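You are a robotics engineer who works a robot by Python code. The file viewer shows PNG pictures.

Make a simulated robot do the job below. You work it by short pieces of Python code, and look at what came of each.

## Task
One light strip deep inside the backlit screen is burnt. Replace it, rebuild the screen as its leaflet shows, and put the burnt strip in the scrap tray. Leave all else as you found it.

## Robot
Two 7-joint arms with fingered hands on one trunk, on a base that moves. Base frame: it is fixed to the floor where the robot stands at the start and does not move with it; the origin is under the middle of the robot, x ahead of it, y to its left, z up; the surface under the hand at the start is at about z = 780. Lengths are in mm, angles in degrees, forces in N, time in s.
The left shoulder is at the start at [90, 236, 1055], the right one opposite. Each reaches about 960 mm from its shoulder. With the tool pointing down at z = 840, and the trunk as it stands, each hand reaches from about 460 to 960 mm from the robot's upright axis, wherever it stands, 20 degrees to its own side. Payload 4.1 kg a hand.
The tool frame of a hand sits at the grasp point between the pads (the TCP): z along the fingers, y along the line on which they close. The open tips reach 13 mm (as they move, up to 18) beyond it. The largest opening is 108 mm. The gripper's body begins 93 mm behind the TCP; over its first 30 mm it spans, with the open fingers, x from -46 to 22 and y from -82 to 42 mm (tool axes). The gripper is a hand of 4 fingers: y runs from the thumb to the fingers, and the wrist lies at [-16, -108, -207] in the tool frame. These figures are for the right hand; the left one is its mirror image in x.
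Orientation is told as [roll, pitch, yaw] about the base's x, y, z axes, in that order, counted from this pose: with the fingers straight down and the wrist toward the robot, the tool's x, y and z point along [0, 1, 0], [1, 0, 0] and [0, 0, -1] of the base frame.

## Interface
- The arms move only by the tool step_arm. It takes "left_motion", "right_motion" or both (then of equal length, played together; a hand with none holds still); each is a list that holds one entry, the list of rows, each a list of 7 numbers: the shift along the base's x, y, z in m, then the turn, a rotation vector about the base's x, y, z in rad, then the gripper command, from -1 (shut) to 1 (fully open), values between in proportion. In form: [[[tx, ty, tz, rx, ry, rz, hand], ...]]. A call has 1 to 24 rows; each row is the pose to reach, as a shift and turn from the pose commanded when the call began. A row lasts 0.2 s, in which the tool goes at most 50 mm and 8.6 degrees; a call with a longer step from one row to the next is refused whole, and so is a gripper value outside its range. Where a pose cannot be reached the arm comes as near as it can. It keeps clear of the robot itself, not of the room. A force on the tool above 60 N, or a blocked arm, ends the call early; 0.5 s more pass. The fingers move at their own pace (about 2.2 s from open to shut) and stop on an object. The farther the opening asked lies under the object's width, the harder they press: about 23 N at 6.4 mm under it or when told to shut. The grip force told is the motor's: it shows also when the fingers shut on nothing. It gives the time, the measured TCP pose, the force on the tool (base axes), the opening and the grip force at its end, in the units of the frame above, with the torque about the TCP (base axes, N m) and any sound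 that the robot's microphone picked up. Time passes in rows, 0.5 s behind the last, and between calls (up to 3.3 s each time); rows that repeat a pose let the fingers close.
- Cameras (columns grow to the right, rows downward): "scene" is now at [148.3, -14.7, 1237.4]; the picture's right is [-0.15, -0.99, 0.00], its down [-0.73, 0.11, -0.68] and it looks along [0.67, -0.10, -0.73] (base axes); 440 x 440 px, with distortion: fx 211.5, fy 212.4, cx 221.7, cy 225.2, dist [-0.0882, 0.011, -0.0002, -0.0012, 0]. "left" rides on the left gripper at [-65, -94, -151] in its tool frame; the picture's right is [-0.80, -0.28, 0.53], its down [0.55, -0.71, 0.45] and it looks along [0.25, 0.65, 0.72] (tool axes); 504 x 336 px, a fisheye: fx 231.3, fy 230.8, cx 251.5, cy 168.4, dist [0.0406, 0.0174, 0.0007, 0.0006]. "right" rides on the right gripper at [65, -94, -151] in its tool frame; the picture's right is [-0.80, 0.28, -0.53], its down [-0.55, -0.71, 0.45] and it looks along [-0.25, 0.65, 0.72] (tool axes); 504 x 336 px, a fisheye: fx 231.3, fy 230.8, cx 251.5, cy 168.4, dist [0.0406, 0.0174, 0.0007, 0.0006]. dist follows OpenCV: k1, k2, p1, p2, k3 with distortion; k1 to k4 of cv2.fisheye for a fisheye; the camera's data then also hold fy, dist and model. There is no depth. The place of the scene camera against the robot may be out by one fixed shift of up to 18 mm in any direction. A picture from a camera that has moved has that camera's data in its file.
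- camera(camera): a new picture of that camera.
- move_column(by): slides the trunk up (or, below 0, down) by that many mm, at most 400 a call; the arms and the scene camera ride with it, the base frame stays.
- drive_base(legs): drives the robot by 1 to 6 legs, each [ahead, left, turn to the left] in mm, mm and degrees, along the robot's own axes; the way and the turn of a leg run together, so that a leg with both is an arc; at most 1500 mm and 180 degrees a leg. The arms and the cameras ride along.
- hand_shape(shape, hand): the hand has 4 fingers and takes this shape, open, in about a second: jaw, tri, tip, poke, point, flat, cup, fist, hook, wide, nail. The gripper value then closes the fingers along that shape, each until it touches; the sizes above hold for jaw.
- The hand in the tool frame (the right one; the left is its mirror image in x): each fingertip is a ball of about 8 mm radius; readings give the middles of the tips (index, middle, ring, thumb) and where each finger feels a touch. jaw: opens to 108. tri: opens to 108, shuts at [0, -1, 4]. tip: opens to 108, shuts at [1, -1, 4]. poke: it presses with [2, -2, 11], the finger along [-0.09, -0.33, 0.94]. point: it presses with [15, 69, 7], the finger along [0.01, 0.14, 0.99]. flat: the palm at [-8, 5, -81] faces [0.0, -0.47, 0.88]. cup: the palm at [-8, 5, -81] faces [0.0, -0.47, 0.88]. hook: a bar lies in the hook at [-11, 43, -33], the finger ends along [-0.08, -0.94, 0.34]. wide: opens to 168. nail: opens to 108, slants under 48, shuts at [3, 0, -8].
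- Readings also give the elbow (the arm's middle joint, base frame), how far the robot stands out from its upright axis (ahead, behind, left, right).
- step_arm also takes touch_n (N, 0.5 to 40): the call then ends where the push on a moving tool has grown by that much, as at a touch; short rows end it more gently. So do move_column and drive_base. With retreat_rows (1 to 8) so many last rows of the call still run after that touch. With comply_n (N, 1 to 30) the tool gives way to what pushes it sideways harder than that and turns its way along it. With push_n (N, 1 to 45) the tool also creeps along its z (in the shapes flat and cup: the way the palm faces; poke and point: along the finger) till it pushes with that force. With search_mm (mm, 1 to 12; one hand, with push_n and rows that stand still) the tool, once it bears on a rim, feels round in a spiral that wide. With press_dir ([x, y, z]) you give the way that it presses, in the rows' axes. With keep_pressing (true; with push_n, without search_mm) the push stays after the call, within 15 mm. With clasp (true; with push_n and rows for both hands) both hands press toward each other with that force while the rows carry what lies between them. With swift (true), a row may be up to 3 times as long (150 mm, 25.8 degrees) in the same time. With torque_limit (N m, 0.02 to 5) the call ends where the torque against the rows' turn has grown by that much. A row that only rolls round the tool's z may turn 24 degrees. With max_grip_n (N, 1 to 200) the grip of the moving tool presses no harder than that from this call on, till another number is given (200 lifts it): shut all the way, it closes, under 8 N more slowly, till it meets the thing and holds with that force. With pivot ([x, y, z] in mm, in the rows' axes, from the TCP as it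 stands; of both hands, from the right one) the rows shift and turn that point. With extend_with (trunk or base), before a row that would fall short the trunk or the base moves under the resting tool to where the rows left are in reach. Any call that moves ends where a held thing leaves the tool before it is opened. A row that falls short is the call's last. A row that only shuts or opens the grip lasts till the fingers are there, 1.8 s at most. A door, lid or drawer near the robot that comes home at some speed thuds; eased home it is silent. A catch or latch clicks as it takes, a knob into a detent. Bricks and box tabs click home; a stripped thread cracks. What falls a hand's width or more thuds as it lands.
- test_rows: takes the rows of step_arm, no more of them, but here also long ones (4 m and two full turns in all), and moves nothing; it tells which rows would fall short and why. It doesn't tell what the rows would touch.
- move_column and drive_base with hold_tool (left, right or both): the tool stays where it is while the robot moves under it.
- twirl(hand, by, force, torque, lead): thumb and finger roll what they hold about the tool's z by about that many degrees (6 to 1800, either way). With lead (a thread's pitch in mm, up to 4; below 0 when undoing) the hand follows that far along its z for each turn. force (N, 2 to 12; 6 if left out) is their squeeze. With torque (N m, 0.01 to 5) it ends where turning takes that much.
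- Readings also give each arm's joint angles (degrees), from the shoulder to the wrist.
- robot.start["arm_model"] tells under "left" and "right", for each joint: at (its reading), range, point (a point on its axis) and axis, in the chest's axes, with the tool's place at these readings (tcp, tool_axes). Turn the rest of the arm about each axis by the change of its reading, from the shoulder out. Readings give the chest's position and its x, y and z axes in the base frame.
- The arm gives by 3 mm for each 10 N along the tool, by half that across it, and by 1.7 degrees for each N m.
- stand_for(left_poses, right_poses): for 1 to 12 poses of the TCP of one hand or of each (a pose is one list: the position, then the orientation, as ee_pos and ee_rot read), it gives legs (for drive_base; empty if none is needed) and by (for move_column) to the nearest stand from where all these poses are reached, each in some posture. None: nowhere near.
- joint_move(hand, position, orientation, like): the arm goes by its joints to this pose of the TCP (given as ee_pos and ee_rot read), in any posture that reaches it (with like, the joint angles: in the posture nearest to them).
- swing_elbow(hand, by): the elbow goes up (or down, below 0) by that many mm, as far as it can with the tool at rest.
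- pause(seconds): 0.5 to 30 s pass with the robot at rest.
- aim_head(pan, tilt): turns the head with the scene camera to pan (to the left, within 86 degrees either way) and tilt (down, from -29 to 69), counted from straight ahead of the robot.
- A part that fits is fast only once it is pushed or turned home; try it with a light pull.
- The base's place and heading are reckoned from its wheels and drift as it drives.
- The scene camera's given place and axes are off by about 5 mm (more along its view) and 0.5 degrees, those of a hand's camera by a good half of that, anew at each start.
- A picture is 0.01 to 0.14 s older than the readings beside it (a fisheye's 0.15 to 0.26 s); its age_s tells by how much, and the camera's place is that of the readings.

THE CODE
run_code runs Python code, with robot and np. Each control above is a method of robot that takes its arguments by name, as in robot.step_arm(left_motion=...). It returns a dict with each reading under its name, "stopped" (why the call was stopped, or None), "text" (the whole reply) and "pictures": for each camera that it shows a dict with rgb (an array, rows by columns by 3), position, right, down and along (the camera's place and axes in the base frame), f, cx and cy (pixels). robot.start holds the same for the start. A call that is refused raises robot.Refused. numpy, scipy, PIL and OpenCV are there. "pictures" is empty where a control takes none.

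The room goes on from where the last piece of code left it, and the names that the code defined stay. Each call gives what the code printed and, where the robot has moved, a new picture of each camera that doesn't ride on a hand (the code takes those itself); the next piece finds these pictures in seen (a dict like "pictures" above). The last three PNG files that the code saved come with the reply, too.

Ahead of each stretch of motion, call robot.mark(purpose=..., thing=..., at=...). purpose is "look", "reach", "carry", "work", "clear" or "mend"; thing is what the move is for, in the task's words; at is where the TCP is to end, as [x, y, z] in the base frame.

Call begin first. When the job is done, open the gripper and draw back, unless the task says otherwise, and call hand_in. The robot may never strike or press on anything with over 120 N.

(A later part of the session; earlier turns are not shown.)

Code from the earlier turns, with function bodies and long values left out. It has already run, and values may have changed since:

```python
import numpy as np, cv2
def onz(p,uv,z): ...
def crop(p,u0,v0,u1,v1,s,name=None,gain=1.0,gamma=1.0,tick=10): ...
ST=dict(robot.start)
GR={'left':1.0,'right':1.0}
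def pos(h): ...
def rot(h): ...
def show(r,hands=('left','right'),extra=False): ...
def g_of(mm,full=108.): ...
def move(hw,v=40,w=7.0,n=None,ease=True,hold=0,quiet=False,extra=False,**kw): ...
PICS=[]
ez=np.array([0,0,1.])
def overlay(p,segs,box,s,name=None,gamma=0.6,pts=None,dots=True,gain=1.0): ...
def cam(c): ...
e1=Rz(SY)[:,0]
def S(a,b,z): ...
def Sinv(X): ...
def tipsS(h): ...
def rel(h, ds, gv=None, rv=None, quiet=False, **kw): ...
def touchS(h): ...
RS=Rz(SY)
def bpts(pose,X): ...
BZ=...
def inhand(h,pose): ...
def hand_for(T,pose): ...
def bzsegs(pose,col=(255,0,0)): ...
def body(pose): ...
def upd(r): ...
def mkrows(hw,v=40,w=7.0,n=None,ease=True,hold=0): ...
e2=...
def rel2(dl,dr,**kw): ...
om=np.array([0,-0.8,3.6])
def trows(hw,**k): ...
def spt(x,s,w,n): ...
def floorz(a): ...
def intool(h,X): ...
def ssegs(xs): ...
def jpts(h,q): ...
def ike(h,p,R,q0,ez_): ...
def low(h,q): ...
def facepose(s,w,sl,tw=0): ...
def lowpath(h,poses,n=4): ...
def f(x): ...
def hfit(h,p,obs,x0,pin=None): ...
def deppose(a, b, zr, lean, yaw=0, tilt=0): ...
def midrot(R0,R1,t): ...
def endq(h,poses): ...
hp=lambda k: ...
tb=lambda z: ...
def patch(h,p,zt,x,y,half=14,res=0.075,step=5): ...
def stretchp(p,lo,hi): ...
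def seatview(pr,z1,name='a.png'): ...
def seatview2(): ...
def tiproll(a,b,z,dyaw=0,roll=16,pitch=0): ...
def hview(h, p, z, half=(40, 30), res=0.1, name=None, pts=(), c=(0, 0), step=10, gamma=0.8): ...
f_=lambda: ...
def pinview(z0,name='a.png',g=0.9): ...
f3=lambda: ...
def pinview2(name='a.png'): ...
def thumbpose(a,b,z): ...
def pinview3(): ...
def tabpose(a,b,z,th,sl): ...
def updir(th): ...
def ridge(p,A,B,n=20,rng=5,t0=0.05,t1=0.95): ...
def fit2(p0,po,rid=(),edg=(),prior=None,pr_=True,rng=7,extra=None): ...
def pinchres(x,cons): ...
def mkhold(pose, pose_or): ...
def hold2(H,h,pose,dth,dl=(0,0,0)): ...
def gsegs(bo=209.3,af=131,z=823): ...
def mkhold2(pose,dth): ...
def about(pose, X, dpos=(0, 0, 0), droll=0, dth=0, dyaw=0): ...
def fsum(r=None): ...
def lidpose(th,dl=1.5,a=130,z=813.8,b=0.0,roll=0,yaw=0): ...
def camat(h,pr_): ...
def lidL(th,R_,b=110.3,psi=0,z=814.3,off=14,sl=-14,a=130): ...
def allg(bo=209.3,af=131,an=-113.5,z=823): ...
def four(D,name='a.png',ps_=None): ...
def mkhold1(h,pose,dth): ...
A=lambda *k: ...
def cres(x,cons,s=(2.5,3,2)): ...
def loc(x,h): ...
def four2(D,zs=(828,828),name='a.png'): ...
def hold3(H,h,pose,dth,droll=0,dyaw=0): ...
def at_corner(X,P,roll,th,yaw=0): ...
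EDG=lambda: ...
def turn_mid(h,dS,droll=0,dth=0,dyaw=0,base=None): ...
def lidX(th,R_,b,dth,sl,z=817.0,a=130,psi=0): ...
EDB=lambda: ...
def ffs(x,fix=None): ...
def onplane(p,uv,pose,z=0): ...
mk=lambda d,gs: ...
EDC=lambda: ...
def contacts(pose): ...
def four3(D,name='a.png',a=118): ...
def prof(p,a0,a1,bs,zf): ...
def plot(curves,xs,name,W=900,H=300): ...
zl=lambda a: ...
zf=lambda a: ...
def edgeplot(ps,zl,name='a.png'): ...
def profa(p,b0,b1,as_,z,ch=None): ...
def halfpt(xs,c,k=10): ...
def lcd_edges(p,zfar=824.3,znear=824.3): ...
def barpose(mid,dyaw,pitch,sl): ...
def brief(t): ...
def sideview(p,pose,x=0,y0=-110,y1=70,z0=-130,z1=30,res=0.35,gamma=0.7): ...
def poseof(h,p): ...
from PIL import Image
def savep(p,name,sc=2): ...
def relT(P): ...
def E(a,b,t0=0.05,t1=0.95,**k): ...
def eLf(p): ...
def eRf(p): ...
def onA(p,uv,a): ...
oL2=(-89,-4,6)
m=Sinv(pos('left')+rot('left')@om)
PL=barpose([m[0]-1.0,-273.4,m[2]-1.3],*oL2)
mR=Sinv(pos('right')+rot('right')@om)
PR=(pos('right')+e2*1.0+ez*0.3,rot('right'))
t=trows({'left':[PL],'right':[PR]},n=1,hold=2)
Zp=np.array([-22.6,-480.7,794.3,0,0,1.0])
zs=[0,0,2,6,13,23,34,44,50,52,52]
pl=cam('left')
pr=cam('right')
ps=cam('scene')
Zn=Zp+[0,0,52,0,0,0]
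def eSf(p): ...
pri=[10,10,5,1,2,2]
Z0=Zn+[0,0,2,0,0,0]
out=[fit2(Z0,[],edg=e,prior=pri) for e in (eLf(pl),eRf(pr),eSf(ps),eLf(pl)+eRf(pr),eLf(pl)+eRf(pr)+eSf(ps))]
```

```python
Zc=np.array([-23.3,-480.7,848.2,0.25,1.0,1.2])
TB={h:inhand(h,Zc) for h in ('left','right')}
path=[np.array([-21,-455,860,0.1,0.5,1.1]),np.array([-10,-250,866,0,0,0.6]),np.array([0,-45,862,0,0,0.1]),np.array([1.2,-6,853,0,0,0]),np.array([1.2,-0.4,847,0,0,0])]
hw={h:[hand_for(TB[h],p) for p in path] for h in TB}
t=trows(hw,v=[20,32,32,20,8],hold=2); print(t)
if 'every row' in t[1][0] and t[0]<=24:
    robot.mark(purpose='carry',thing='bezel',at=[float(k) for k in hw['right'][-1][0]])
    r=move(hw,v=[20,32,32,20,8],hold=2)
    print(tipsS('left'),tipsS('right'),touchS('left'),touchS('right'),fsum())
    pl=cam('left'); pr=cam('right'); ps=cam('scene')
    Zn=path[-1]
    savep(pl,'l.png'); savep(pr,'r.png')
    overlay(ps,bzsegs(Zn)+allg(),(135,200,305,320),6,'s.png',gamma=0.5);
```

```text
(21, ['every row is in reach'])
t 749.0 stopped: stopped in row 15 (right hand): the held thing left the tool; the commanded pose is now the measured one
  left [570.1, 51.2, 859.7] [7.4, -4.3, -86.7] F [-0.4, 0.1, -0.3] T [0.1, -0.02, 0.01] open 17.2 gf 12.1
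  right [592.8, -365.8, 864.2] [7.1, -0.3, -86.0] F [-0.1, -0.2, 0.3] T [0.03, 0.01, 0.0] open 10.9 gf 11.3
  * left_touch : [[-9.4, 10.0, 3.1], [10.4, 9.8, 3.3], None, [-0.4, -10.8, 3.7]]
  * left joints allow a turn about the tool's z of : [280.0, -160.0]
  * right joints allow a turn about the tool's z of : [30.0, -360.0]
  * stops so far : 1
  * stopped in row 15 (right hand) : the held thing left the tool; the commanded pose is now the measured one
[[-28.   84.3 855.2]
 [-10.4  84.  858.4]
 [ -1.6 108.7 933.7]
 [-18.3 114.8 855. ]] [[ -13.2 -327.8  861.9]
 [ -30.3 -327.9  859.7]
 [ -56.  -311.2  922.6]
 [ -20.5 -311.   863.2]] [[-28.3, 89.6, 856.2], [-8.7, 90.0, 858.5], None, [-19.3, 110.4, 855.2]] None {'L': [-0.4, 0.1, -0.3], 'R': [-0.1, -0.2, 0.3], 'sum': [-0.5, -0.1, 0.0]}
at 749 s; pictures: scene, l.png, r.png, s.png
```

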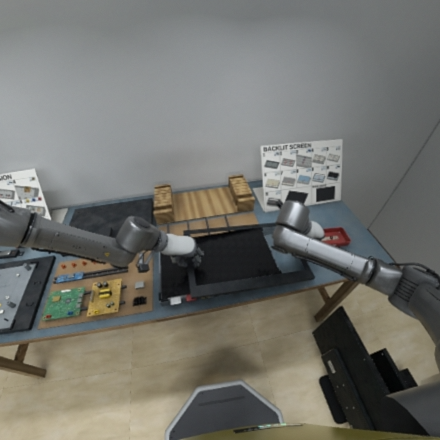

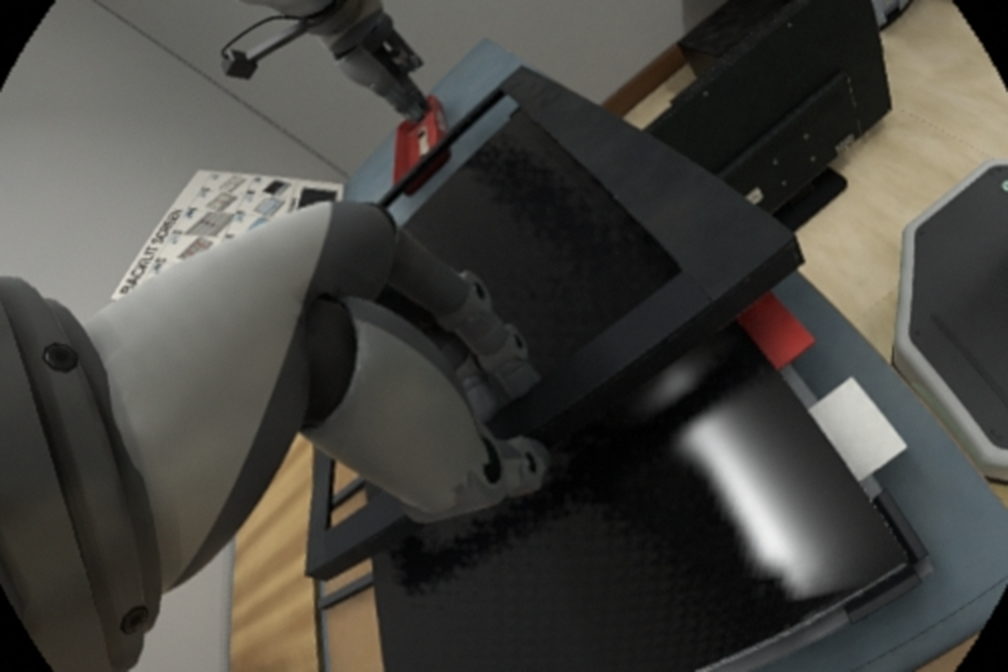

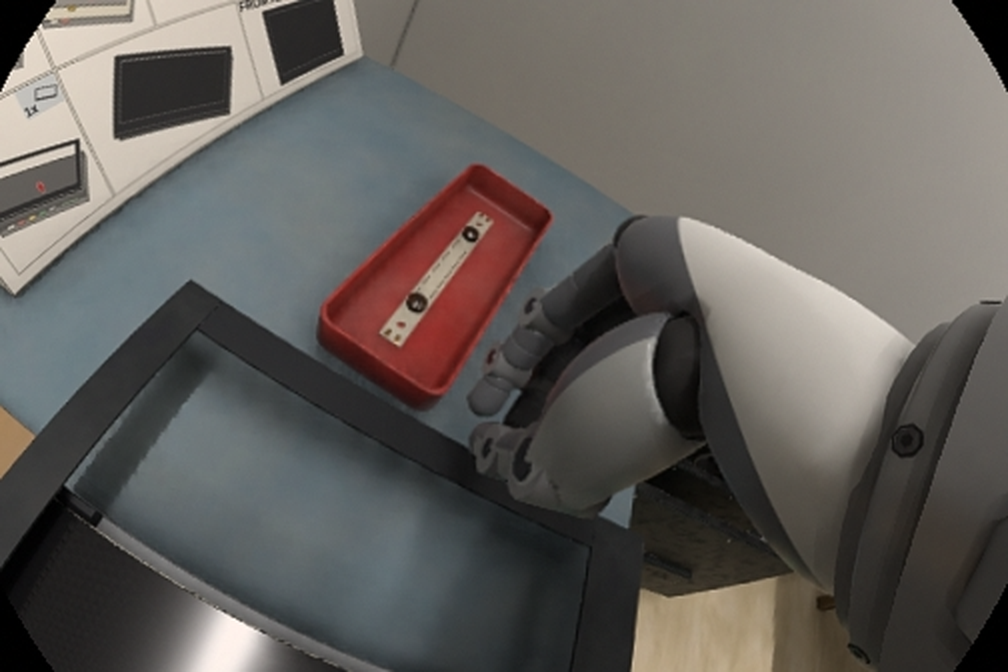

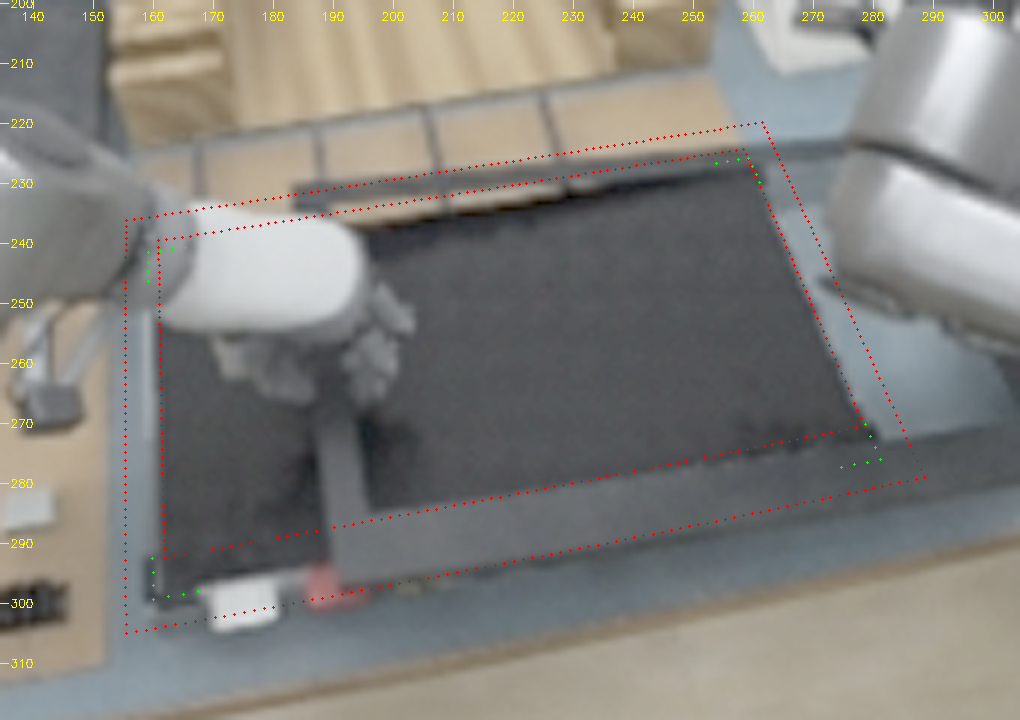

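```python
Zg=np.array([-2,-108,846,3.6,0,0.3])
pri=[10,10,8,3,3,2]
po=[(pr,BZ['ofr'],np.array([95.5,140.])),(pr,BZ['ifr'],np.array([99,164.])),(pr,BZ['inr'],np.array([295.5,273.])),(pr,BZ['onr'],np.array([321.5,268.]))]
def eLf2(p): return [(p,*E('onr','onl',0.55,0.98,rng=4)),(p,*E('inr','inl',0.05,0.2,rng=4)),(p,*E('onr','ofr',0.05,0.3,rng=4))]
Zr=fit2(Zg,po,edg=eRf(pr),prior=pri)
def conL(x,z=858.5): return list((Sinv(bpts(x,(-17,208.5,0)))[1:]-[100,z])/[1,1.5])
Zr2=fit2(Zr,po,edg=eRf(pr),prior=pri,extra=conL)
for Z in (Zr,Zr2): print(Sinv(bpts(Z,(-17,208.5,0))).round(1),Sinv(bpts(Z,(-17,-208.5,0))).round(1),'far skirt bottom at guide',Sinv(bpts(Z,(138,-100,-15))).round(1),'near',Sinv(bpts(Z,(-141,-60,-15))).round(1))
overlay(pl,bzsegs(Zr2),(130,10,504,336),3,'l.png',gamma=0.45)
overlay(pr,bzsegs(Zr2)+allg(),(0,110,380,336),3,'r.png',gamma=0.5)
overlay(ps,bzsegs(Zr2)+allg(),(145,200,325,320),6,'s.png',gamma=0.5);
```

```text
pose [  -4.9 -110.8  838.8    5.5   -2.3    0.3] pts [[-0.5, -0.6], [-1.1, 0.3], [-1.2, 0.4], [0.3, 0.1]] edges [(10, 0.1), (10, 0.1), (10, -0.4), (10, -0.0), (9, -0.1)]
pose [  -5.2 -110.6  838.8    5.5   -2.4    0.4] pts [[-0.6, -0.7], [-1.1, 0.4], [-1.1, 0.5], [0.2, 0.2]] edges [(10, 0.1), (10, 0.1), (10, -0.3), (10, -0.1), (9, -0.1)]
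[-23.   96.7 858.2] [ -20.7 -318.3  818. ] far skirt bottom at guide [ 134.2 -208.6  819.7] near [-144.8 -169.3  812.5]
[-23.5  96.9 858.2] [ -20.9 -318.2  818.1] far skirt bottom at guide [ 133.9 -208.4  820.1] near [-145.1 -169.2  812.2]
at 749 s; pictures: l.png, r.png, s.png
```

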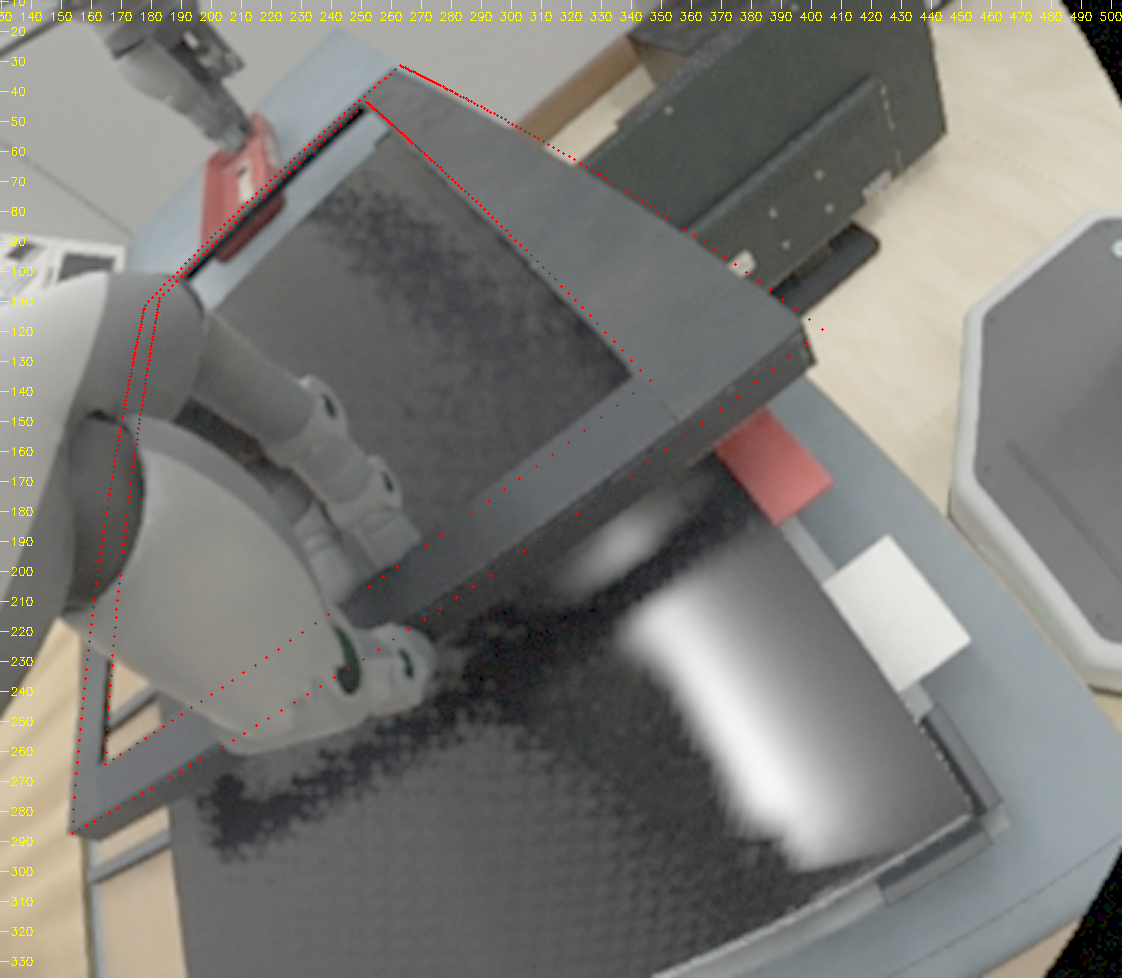

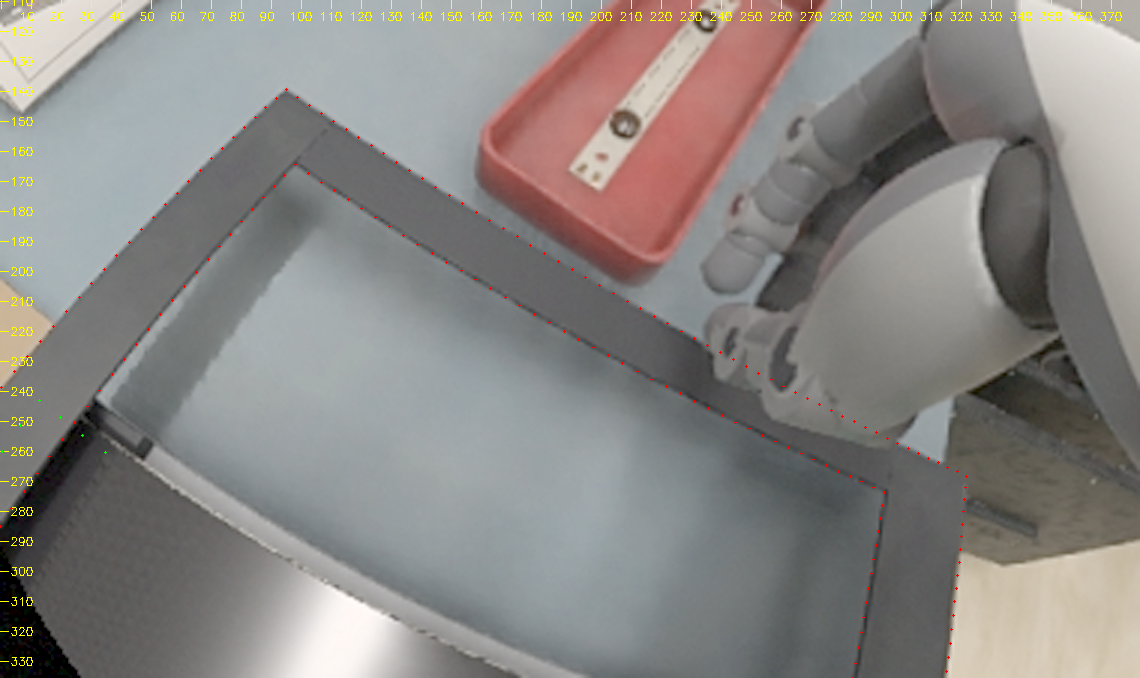

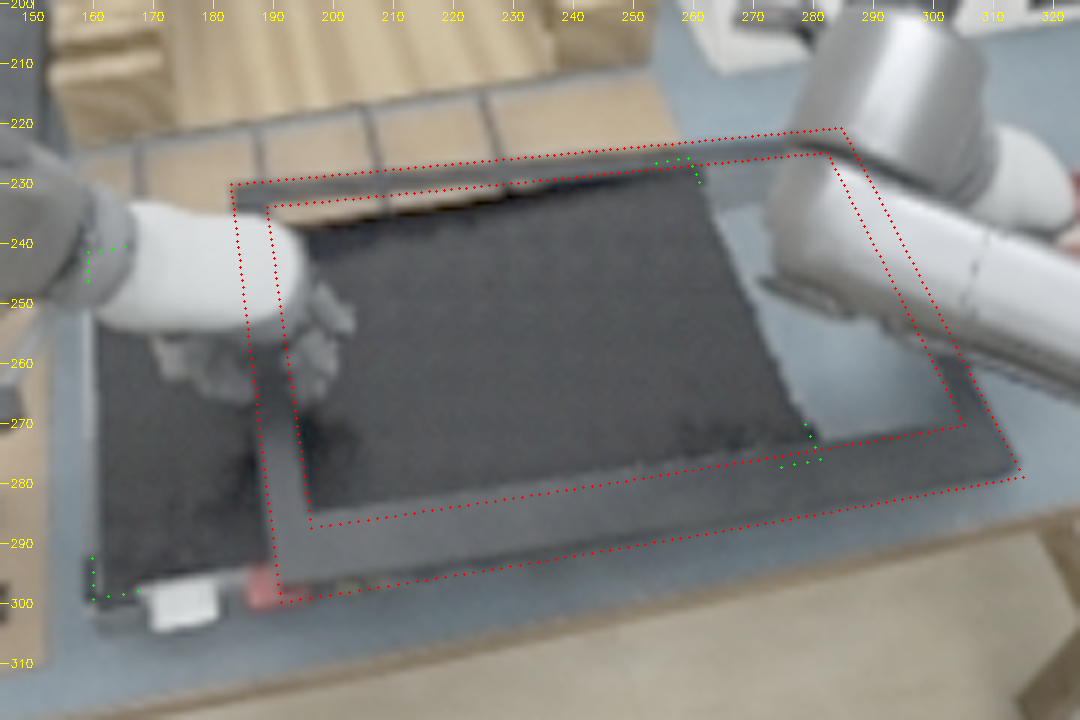

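```python
def eSf2(p): return [(p,*E('onr','onl',0.03,0.3,rng=3)),(p,*E('inr','inl',0.03,0.2,rng=3)),(p,*E('inr','inl',0.5,0.97,rng=3,sign=0)),(p,*E('ofr','ofl',0.15,0.95,rng=2)),(p,*E('ifr','ifl',0.6,0.9,rng=2)),(p,*E('inl','ifl',0.03,0.25,rng=2)),(p,*E('onl','ofl',0.1,0.3,rng=2)),(p,*E('onr','ofr',0.02,0.25,rng=2))]
poL=[(pl,BZ['inl'],np.array([340.,135.])),(pl,BZ['onl'],np.array([397.,117.])),(pl,BZ['ofl'],np.array([153.5,286.])),(pl,BZ['ifl'],np.array([164.,264.]))]
def rep(Z):
    R_,t_=body(Z); l=lambda X:(R_.T@(S(*X)-t_)).round(1)
    print('  L',Sinv(bpts(Z,(-17,208.5,0))).round(1),'R',Sinv(bpts(Z,(-17,-208.5,0))).round(1),'near guide',l((-116,-214,823)),'LCD corner',l((-111,-207,824.5)),'far guide',l((134,-209,823)))
Za=fit2(Zr2+[2,0,2,0,0,0],po+poL,edg=eRf(pr),prior=pri); rep(Za)
Zb=fit2(Zr2+[2,0,2,0,0,0],[],edg=eSf2(ps),prior=pri); rep(Zb)
Zd=fit2(Zr2+[2,0,2,0,0,0],po+poL,edg=eRf(pr)+eSf2(ps),prior=pri); rep(Zd)
rep(Zr2)
Ze=fit2(Zr2+[2,0,2,0,0,0],poL,prior=pri); rep(Ze)
overlay(pl,bzsegs(Zd),(130,10,504,336),3,'l.png',gamma=0.45)
overlay(pr,bzsegs(Zd)+allg(),(0,110,380,336),3,'r.png',gamma=0.5)
overlay(ps,bzsegs(Zd)+allg(),(145,200,325,320),6,'s.png',gamma=0.5);
```

```text
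pose [  -2.9 -111.7  839.6    6.    -1.3    0.1] pts [[-0.3, 0.1], [-1.0, 0.3], [-1.3, -0.6], [0.6, -0.8], [0.2, 0.3], [1.1, 0.2], [-1.1, 0.9], [-0.8, 0.1]] edges [(10, 0.4), (10, 0.2), (10, -0.6), (10, 0.3), (10, -0.4)]
  L [-20.2  95.7 860.8] R [ -19.6 -319.1  817.5] near guide [-113.3 -103.3   -3.3] LCD corner [-108.3  -96.2   -2.6] far guide [136.6 -98.7  -9.5]
pose [  -2.2 -110.2  839.4    5.5    0.3   -0.7] pts [] edges [(10, 0.6), (9, -0.5), (10, -0.2), (10, -0.1), (4, 1.4), (10, -0.2), (10, 0.2), (10, 0.1)]
  L [-16.8  97.5 859.3] R [ -21.7 -317.6  819.7] near guide [-112.5 -106.2   -6.9] LCD corner [-107.6  -99.    -6.1] far guide [137.4 -98.3  -6.4]
pose [  -2.7 -111.5  839.7    6.    -1.2    0. ] pts [[-0.5, 0.1], [-1.2, 0.4], [-1.2, -0.5], [0.7, -0.7], [-0.3, 0.6], [0.8, 0.4], [-1.2, 1.2], [-1.0, 0.4]] edges [(10, 0.3), (10, 0.3), (10, -0.4), (10, 0.1), (9, -0.6), (10, 0.4), (9, -0.6), (10, -0.8), (10, 0.5), (3, 0.3), (10, 0.4), (10, 0.9), (10, -0.1)]
  L [-19.8  95.9 861. ] R [ -19.5 -318.9  817.7] near guide [-113.5 -103.6   -3.6] LCD corner [-108.5  -96.5   -2.9] far guide [136.4 -98.8  -9.4]
  L [-23.5  96.9 858.2] R [ -20.9 -318.2  818.1] near guide [-111.6 -103.7   -1.2] LCD corner [-106.5  -96.7   -0.6] far guide [ 138.2 -100.3  -12.1]
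pose [  -2.2 -113.2  839.4    5.6   -1.4    0.3] pts [[-0.1, -0.1], [0.1, 0.1], [-0.1, 0.4], [0.1, -0.4]] edges []
  L [-20.4  94.2 859.3] R [ -18.  -320.7  818.5] near guide [-114.5 -101.3   -3.6] LCD corner [-109.4  -94.2   -2.9] far guide [135.5 -97.7 -10.2]
at 749 s; pictures: l.png, r.png, s.png
```

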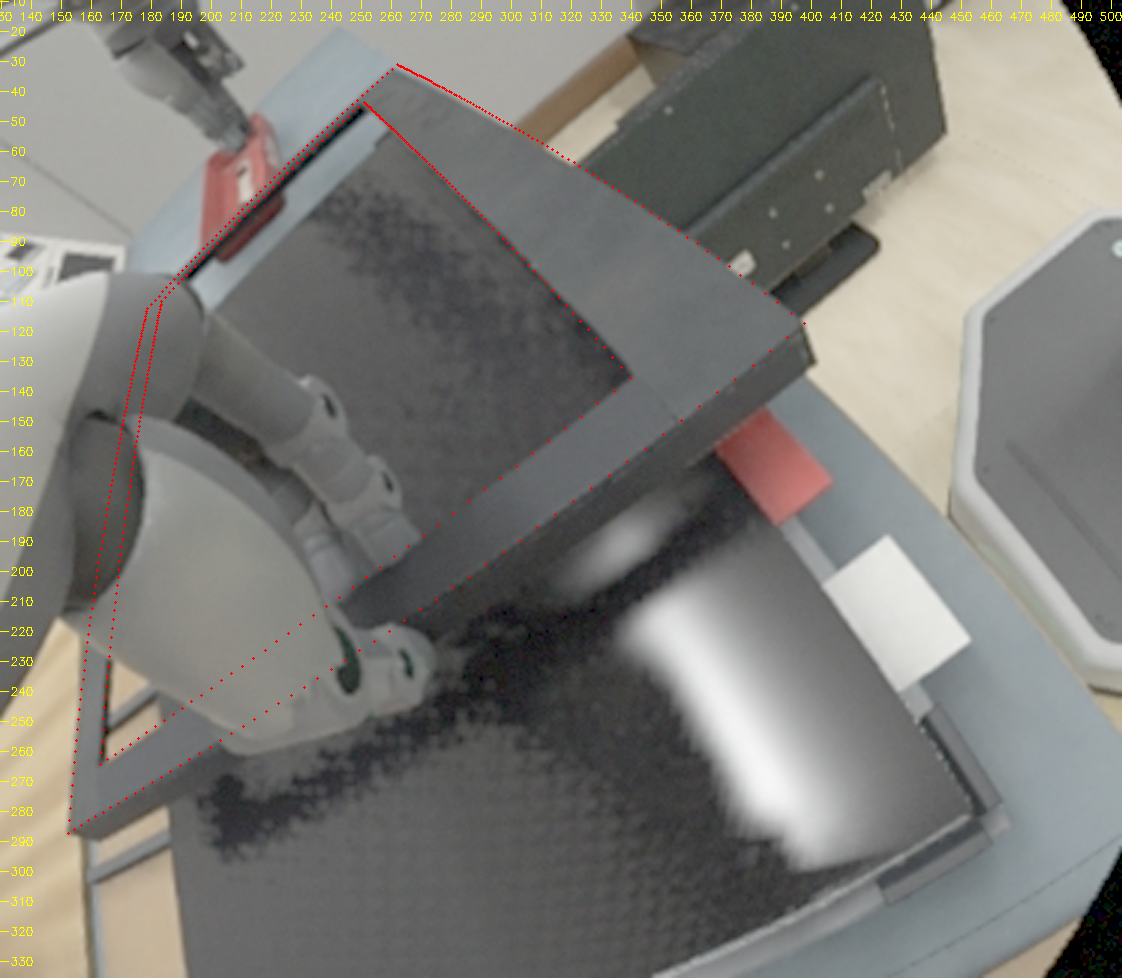

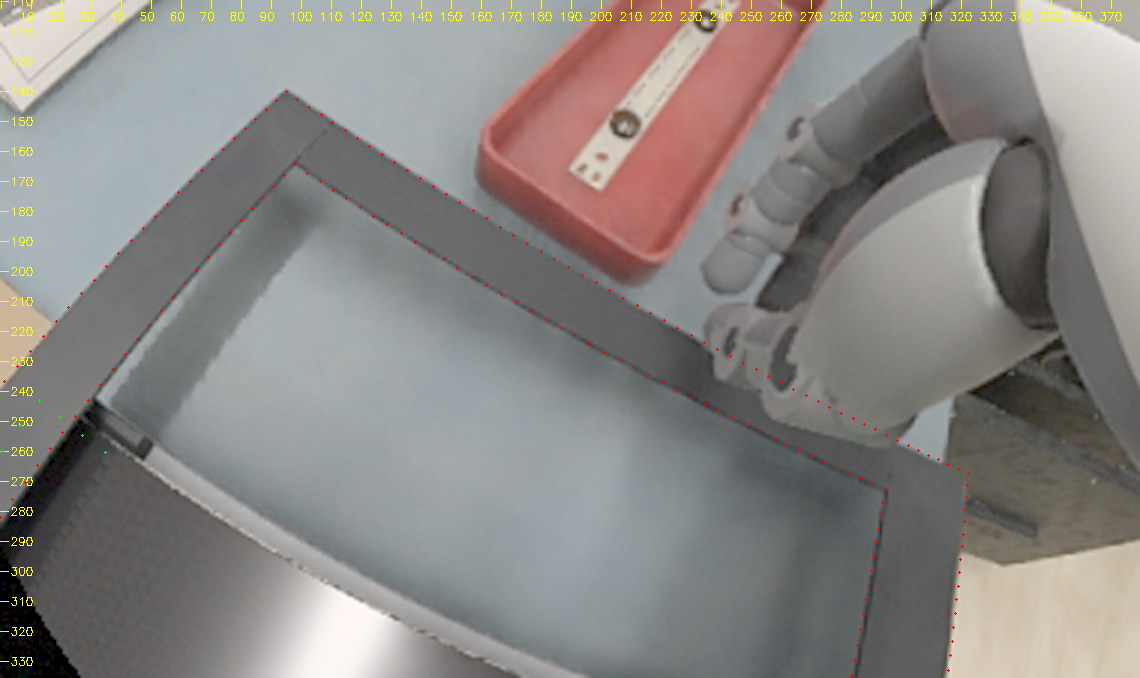

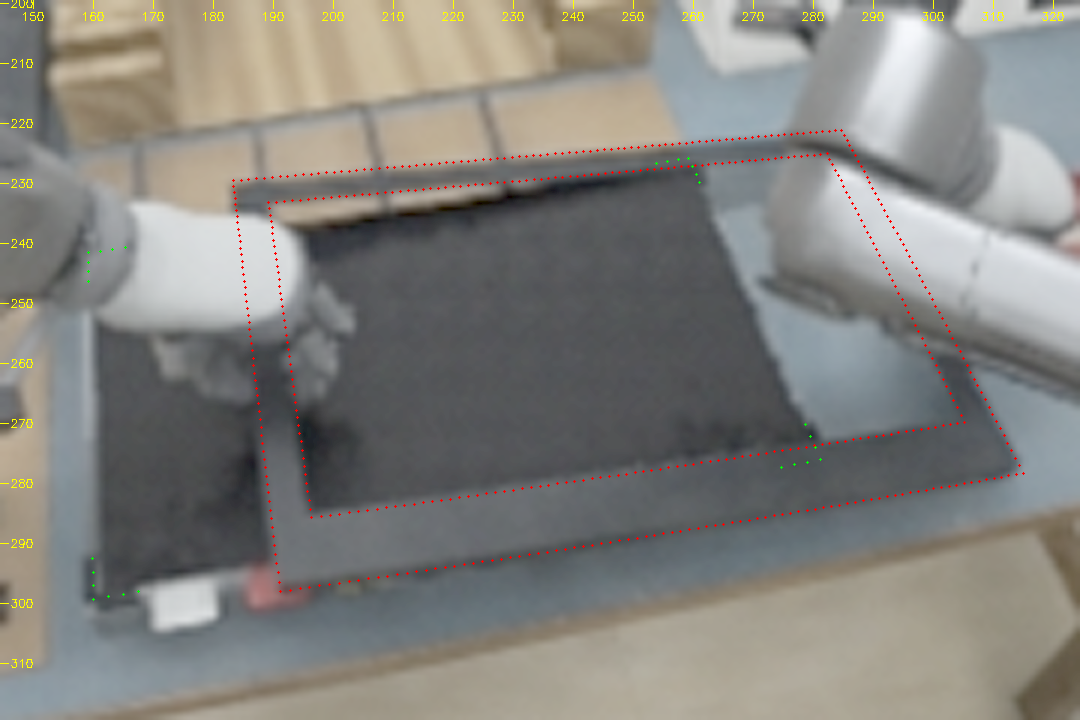

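```python
Rb=body(Zd)[0]@RS.T
Rg=Rb@barpose([0,0,0],-90,0,6)[1]
mg=np.array([-19.5,-318.6,812.6])
PG=(S(*mg)-Rg@om,Rg)
wr=[(pos('right')-ez*3,midrot(rot('right'),Rg,0.4),g_of(36)),(PG[0]+Rb@ez*24,Rg,g_of(36)),(*PG,g_of(36))]
t=trows({'right':wr},v=[2,9,9],w=3,hold=2); print(t)
mm=mkrows({'right':wr},v=[2,9,9],w=3,hold=2)
for k in mm['right_motion'][0]: k[6]=g_of(36)
print(np.round(np.array(mm['right_motion'][0])[:,:3]*1000,1))
robot.mark(purpose='mend',thing='bezel',at=[float(k) for k in PG[0]])
r=upd(robot.step_arm(**mm,touch_n=5)); GR['right']=g_of(36); show(r)
print(tipsS('left'),tipsS('right'),touchS('left'),touchS('right'),fsum())
pl=cam('left'); pr=cam('right'); ps=cam('scene')
Zf=fit2(Zd,[],edg=[(p,a,b,{**k,'rng':4}) for p,a,b,k in eRf(pr)],prior=[5,5,5,1,1.5,1]); rep(Zf)
overlay(pr,bzsegs(Zf)+allg(),(0,60,380,336),3,'r.png',gamma=0.5,pts=[S(*k) for k in tipsS('right')])
overlay(pl,bzsegs(Zd),(130,10,504,336),3,'l.png',gamma=0.45,pts=[S(*k) for k in tipsS('right')]);
```

```text
(10, ['every row is in reach'])
[[  0.    0.   -0.9]
 [  0.    0.   -2.8]
 [  0.5  -1.6 -10.5]
 [  1.1  -3.3 -18.8]
 [  1.5  -4.2 -27.1]
 [  1.6  -3.3 -35.5]
 [  1.7  -2.4 -43.9]
 [  1.8  -1.9 -48.1]
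 [  1.8  -1.9 -48.1]
 [  1.8  -1.9 -48.1]]
t 752.9 stopped: None
  left [570.3, 52.4, 861.2] [7.3, -4.3, -86.8] F [-0.3, -0.6, -0.4] T [0.05, -0.01, 0.02] open 17.2 gf 12.1
  right [594.3, -367.0, 817.1] [7.4, 5.5, -86.5] F [0.3, 0.0, -0.7] T [0.0, 0.0, -0.03] open 35.9 gf 0.1
  * left_mean force : [-0.02, -0.07, -0.81]
  * left_touch : [[-10.3, 10.1, 2.8], [9.1, 10.5, 2.8], None, [0.1, -10.9, 3.6]]
  * right_mean force : [-0.39, 0.1, 0.4]
  * right_touch : [[15.8, 25.5, 5.6], None, None, None]
  * right joints allow a turn about the tool's z of : [40.0, -360.0]
  * stops so far : 1
[[-29.1  85.6 857.2]
 [-10.2  85.2 859.9]
 [ -1.2 109.9 935.1]
 [-18.  116.  856.5]] [[ -10.8 -344.6  811.7]
 [ -28.8 -344.2  809.7]
 [ -55.  -316.5  873.7]
 [ -22.2 -292.6  816.3]] [[-29.0, 90.7, 857.9], [-9.8, 90.5, 860.4], None, [-18.5, 111.7, 856.8]] [[-3.8, -344.0, 811.2], None, None, None] {'L': [-0.0, -0.1, -0.8], 'R': [-0.4, 0.1, 0.4], 'sum': [-0.4, 0.1, -0.4]}
pose [   1.2 -111.9  840.7    5.9   -2.2   -1.3] pts [] edges [(5, -0.0), (10, -0.3), (10, 0.1)]
  L [-11.3  95.9 861.5] R [ -20.4 -318.8  818.6] near guide [-115.1 -105.9   -2.5] LCD corner [-110.2  -98.7   -1.9] far guide [134.5 -95.5 -13.1]
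at 753 s; pictures: scene, r.png, l.png
```

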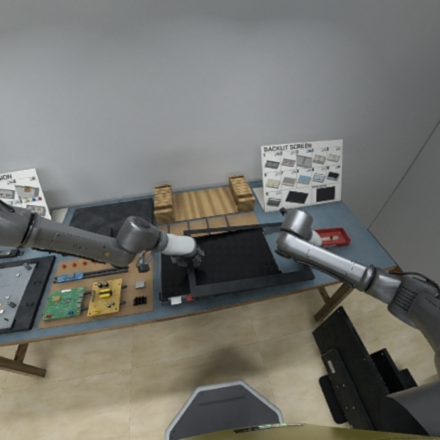

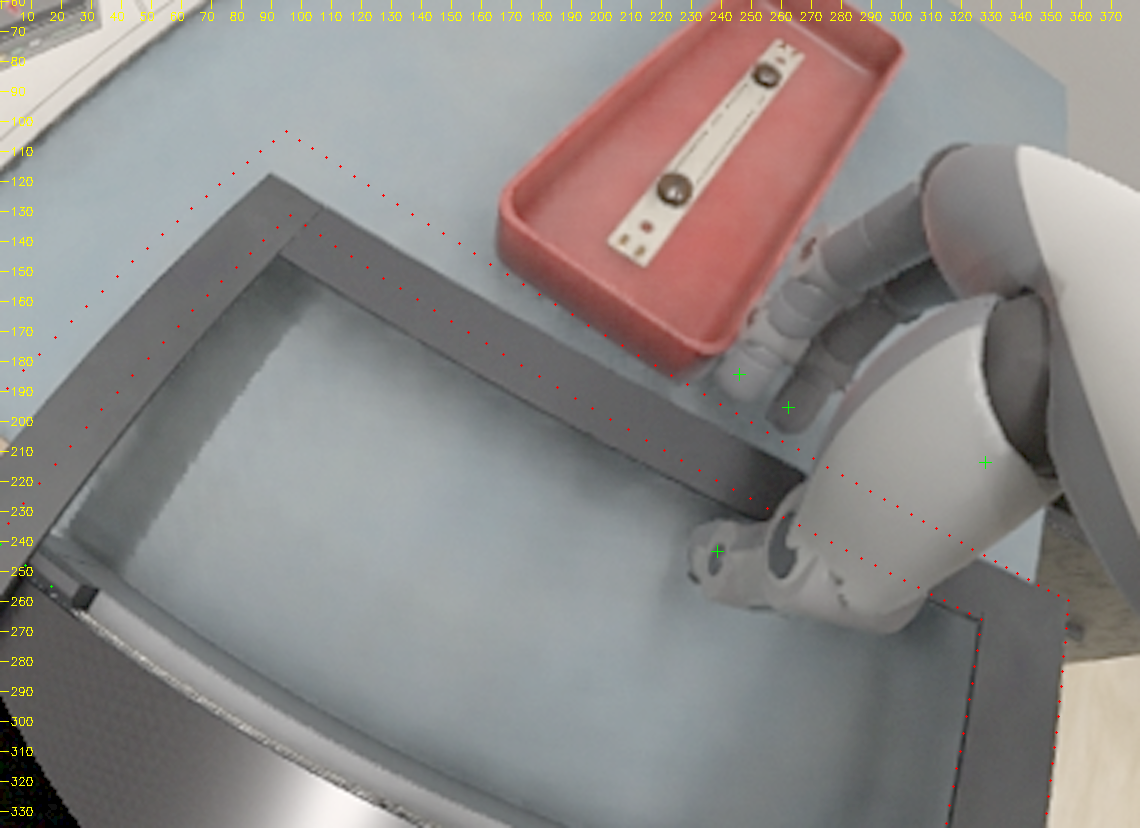

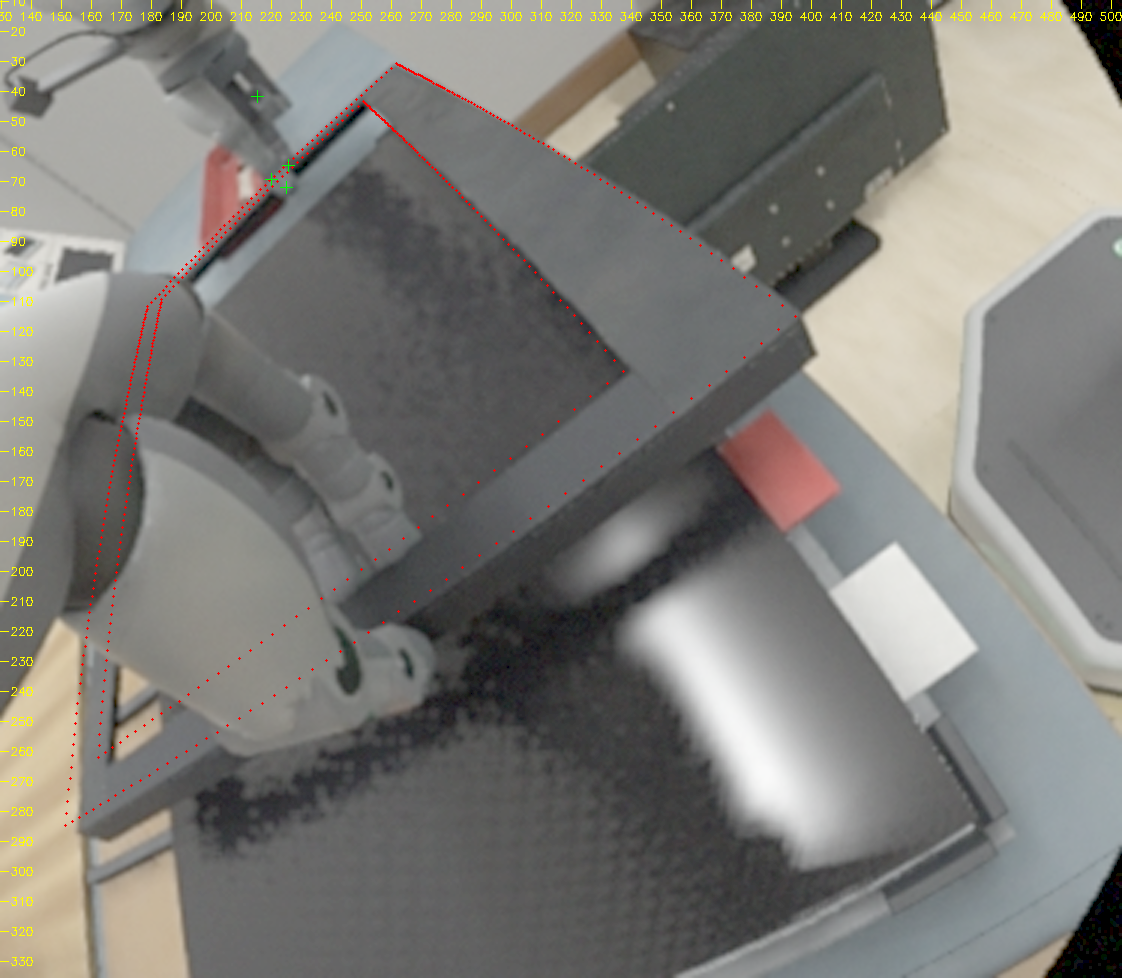

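```python
rs=[k[-1] for k in PICS if k[0]=='right']; ss=[k[-1] for k in PICS if k[0]=='scene']
prb=rs[-2]
for p,uvs in ((prb,[(161,155),(214,198),(238,82),(275,108)]),(pr,[(167,128),(236,177),(301,76)])):
    print([Sinv(onz(p,np.array(uv,float),812)).round(1).tolist() for uv in uvs])
po=[(pr,BZ['ofr'],np.array([89.5,117.5])),(pr,BZ['ifr'],np.array([92.5,144.])),(pr,BZ['inr'],np.array([326.5,266.5])),(pr,BZ['onr'],np.array([355.5,260.]))]
poL=[(pl,BZ['inl'],np.array([339.,133.5])),(pl,BZ['onl'],np.array([396.5,115.])),(pl,BZ['ofl'],np.array([156.,287.5])),(pl,BZ['ifl'],np.array([166.,264.]))]
Zf=fit2(Zd,po,edg=eRf(pr),prior=[5,5,5,1,2.5,1]); rep(Zf)
Zh=fit2(Zd,po+poL,edg=eRf(pr),prior=[5,5,5,1,2.5,1]); rep(Zh)
for Z in (Zf,Zh):
    R_,t_=body(Z); print([(R_.T@(S(*k)-t_)).round(1).tolist() for k in tipsS('right')[[0,1,3]]],[(R_.T@(S(*k)-t_)).round(1).tolist() for k in tipsS('left')[[0,1,3]]])
overlay(pr,bzsegs(Zh)+allg(),(0,60,380,336),3,'r.png',gamma=0.5,pts=[S(*k) for k in tipsS('right')])
a=np.hstack([crop(prb,140,60,300,220,4,None),crop(pr,150,40,310,200,4,None)]); Image.fromarray(a).save('t.png')
```

```text
[[73.7, -360.5, 812.0], [2.0, -346.9, 812.0], [53.9, -559.4, 812.0], [-21.0, -550.3, 812.0]]
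[[74.1, -355.4, 812.0], [-0.0, -346.1, 812.0], [-24.0, -554.9, 812.0]]
pose [  -3.5 -108.3  835.4    6.     0.1    0.1] pts [[0.5, -0.7], [-0.0, 0.5], [-0.9, 0.2], [-0.2, -0.9]] edges [(8, -0.0), (10, -0.2), (10, 0.6), (10, -0.2), (10, -0.3)]
  L [-21.   99.  857.1] R [ -19.9 -315.7  813.8] near guide [-112.8 -106.1   -1.6] LCD corner [-107.8  -99.    -0.8] far guide [ 137.2 -101.8   -1.7]
pose [  -3.  -108.7  836.6    6.4    0.2    0.1] pts [[0.8, -0.5], [0.2, 0.5], [-1.0, -0.0], [-0.3, -1.0], [-0.1, 0.5], [0.3, -0.5], [-0.3, 0.4], [0.1, 1.2]] edges [(8, 0.0), (10, -0.2), (10, 0.4), (10, -0.1), (10, -0.3)]
  L [-20.3  98.5 859.8] R [ -19.8 -316.   813.6] near guide [-113.1 -106.    -2.3] LCD corner [-108.1  -98.9   -1.6] far guide [ 136.9 -101.4   -1.8]
[[-7.9, -237.4, 0.9], [-25.9, -237.2, -1.2], [-19.2, -185.2, 0.1]] [[-25.1, 195.2, 1.5], [-6.3, 195.0, 4.2], [-14.0, 225.3, -2.4]]
[[-8.1, -237.2, 1.4], [-26.1, -237.0, -0.7], [-19.4, -185.0, 0.1]] [[-25.8, 195.4, -1.2], [-6.9, 195.3, 1.6], [-14.7, 225.6, -5.2]]
at 753 s; pictures: r.png, t.png
```

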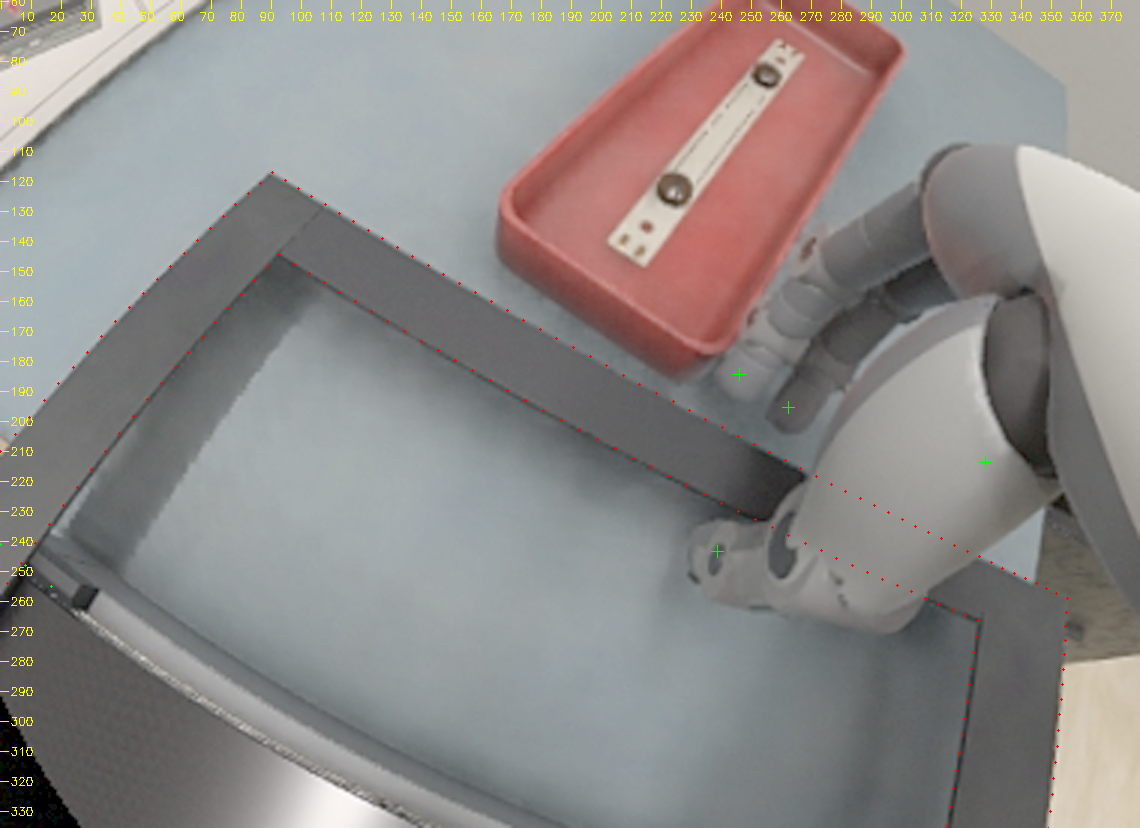

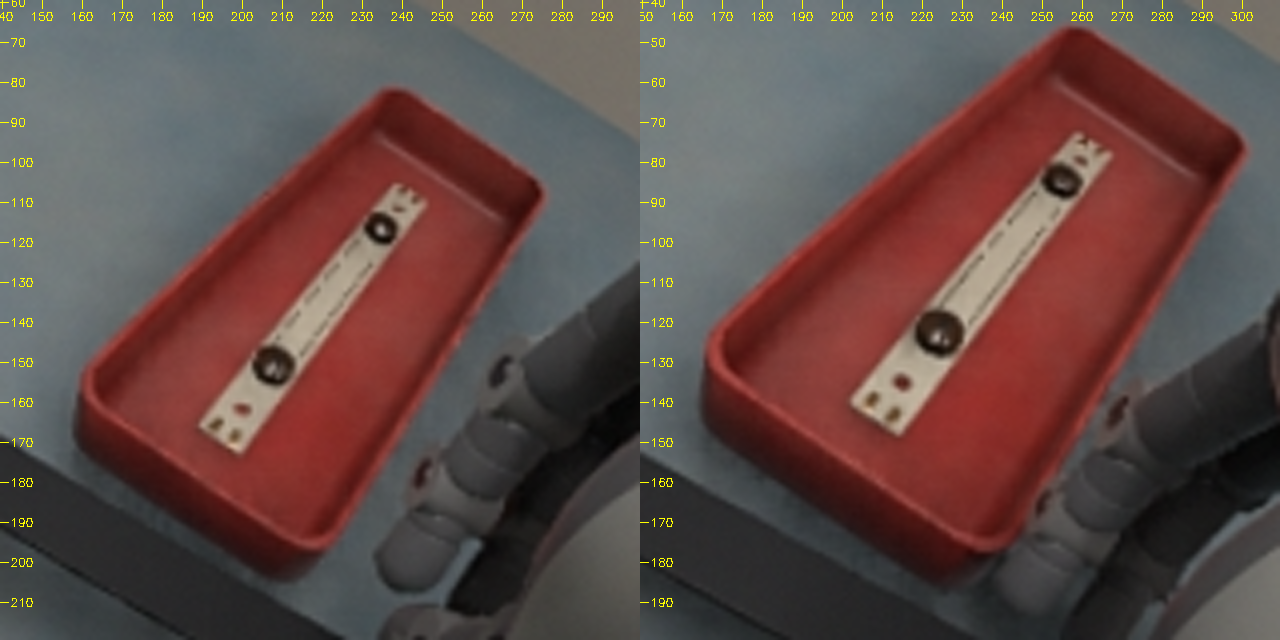

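```python
d=-2.5*e1+2.8*e2-3.7*ez
r=rel('right',[d*0.6,d,d,d,d,d,d],gv=[g_of(36),g_of(36),g_of(12),g_of(12),g_of(12),g_of(12),g_of(12)],max_grip_n=12)
print(tipsS('left'),touchS('left'),touchS('right'),fsum())
pl=cam('left'); pr=cam('right'); ps=cam('scene')
Zf=fit2(Zh,[],edg=[(p,a,b,{**k,'rng':4}) for p,a,b,k in eRf(pr)],prior=[5,5,5,1,2.5,1]); rep(Zf)
R_,t_=body(Zf); print([(R_.T@(S(*k)-t_)).round(1).tolist() for k in tipsS('right')[[0,1,3]]])
overlay(pr,bzsegs(Zf)+allg(),(0,60,380,336),3,'r.png',gamma=0.5,pts=[S(*k) for k in tipsS('right')])
overlay(pl,bzsegs(Zh),(130,10,504,336),3,'l.png',gamma=0.45);
```

```text
t 755.9 stopped: None
  right [591.5, -364.2, 813.0] [7.4, 5.4, -86.5] F [0.8, 0.1, 0.0] T [-0.12, 0.0, 0.01] open 17.6 gf 12.5
  * left_mean force : [0.0, -0.03, -0.36]
  * left_touch : [[-10.5, 9.3, 3.8], [8.5, 10.4, 2.8], None, [0.3, -11.5, 4.0]]
  * right_mean force : [0.06, -0.29, 0.17]
  * right_touch : [[10.2, 9.2, 3.9], [-8.8, 8.8, 4.3], None, [-1.1, -11.3, -2.2]]
  * right joints allow a turn about the tool's z of : [40.0, -360.0]
  * stops so far : 1
[[ -13.2 -330.5  808.5]
 [ -31.8 -330.6  805.8]
 [ -58.8 -317.2  880.1]
 [ -22.7 -301.1  811.3]]
[[-29.1  85.6 857.2]
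 [-10.2  85.2 859.9]
 [ -1.2 109.9 935.1]
 [-18.6 117.7 857. ]] [[-29.1, 91.5, 856.8], [-10.4, 90.5, 860.3], None, [-18.3, 112.3, 856.4]] [[-12.2, -324.9, 809.6], [-31.0, -324.3, 806.8], None, [-24.2, -305.0, 816.1]] {'L': [-0.0, -0.0, -0.4], 'R': [0.0, -0.3, 0.2], 'sum': [0.0, -0.3, -0.2]}
pose [  -4.4 -109.5  837.5    5.9    0.4    0.4] pts [] edges [(8, 0.0), (8, -0.1), (10, 0.5), (10, -0.0), (9, -0.2)]
  L [-22.8  97.8 859.1] R [ -20.  -317.   816.1] near guide [-112.3 -104.7   -4.5] LCD corner [-107.2  -97.6   -3.7] far guide [ 137.7 -101.4   -3. ]
[[-10.3, -222.8, -6.1], [-28.8, -223.0, -9.0], [-19.6, -193.2, -6.4]]
at 756 s; pictures: scene, r.png, l.png
```

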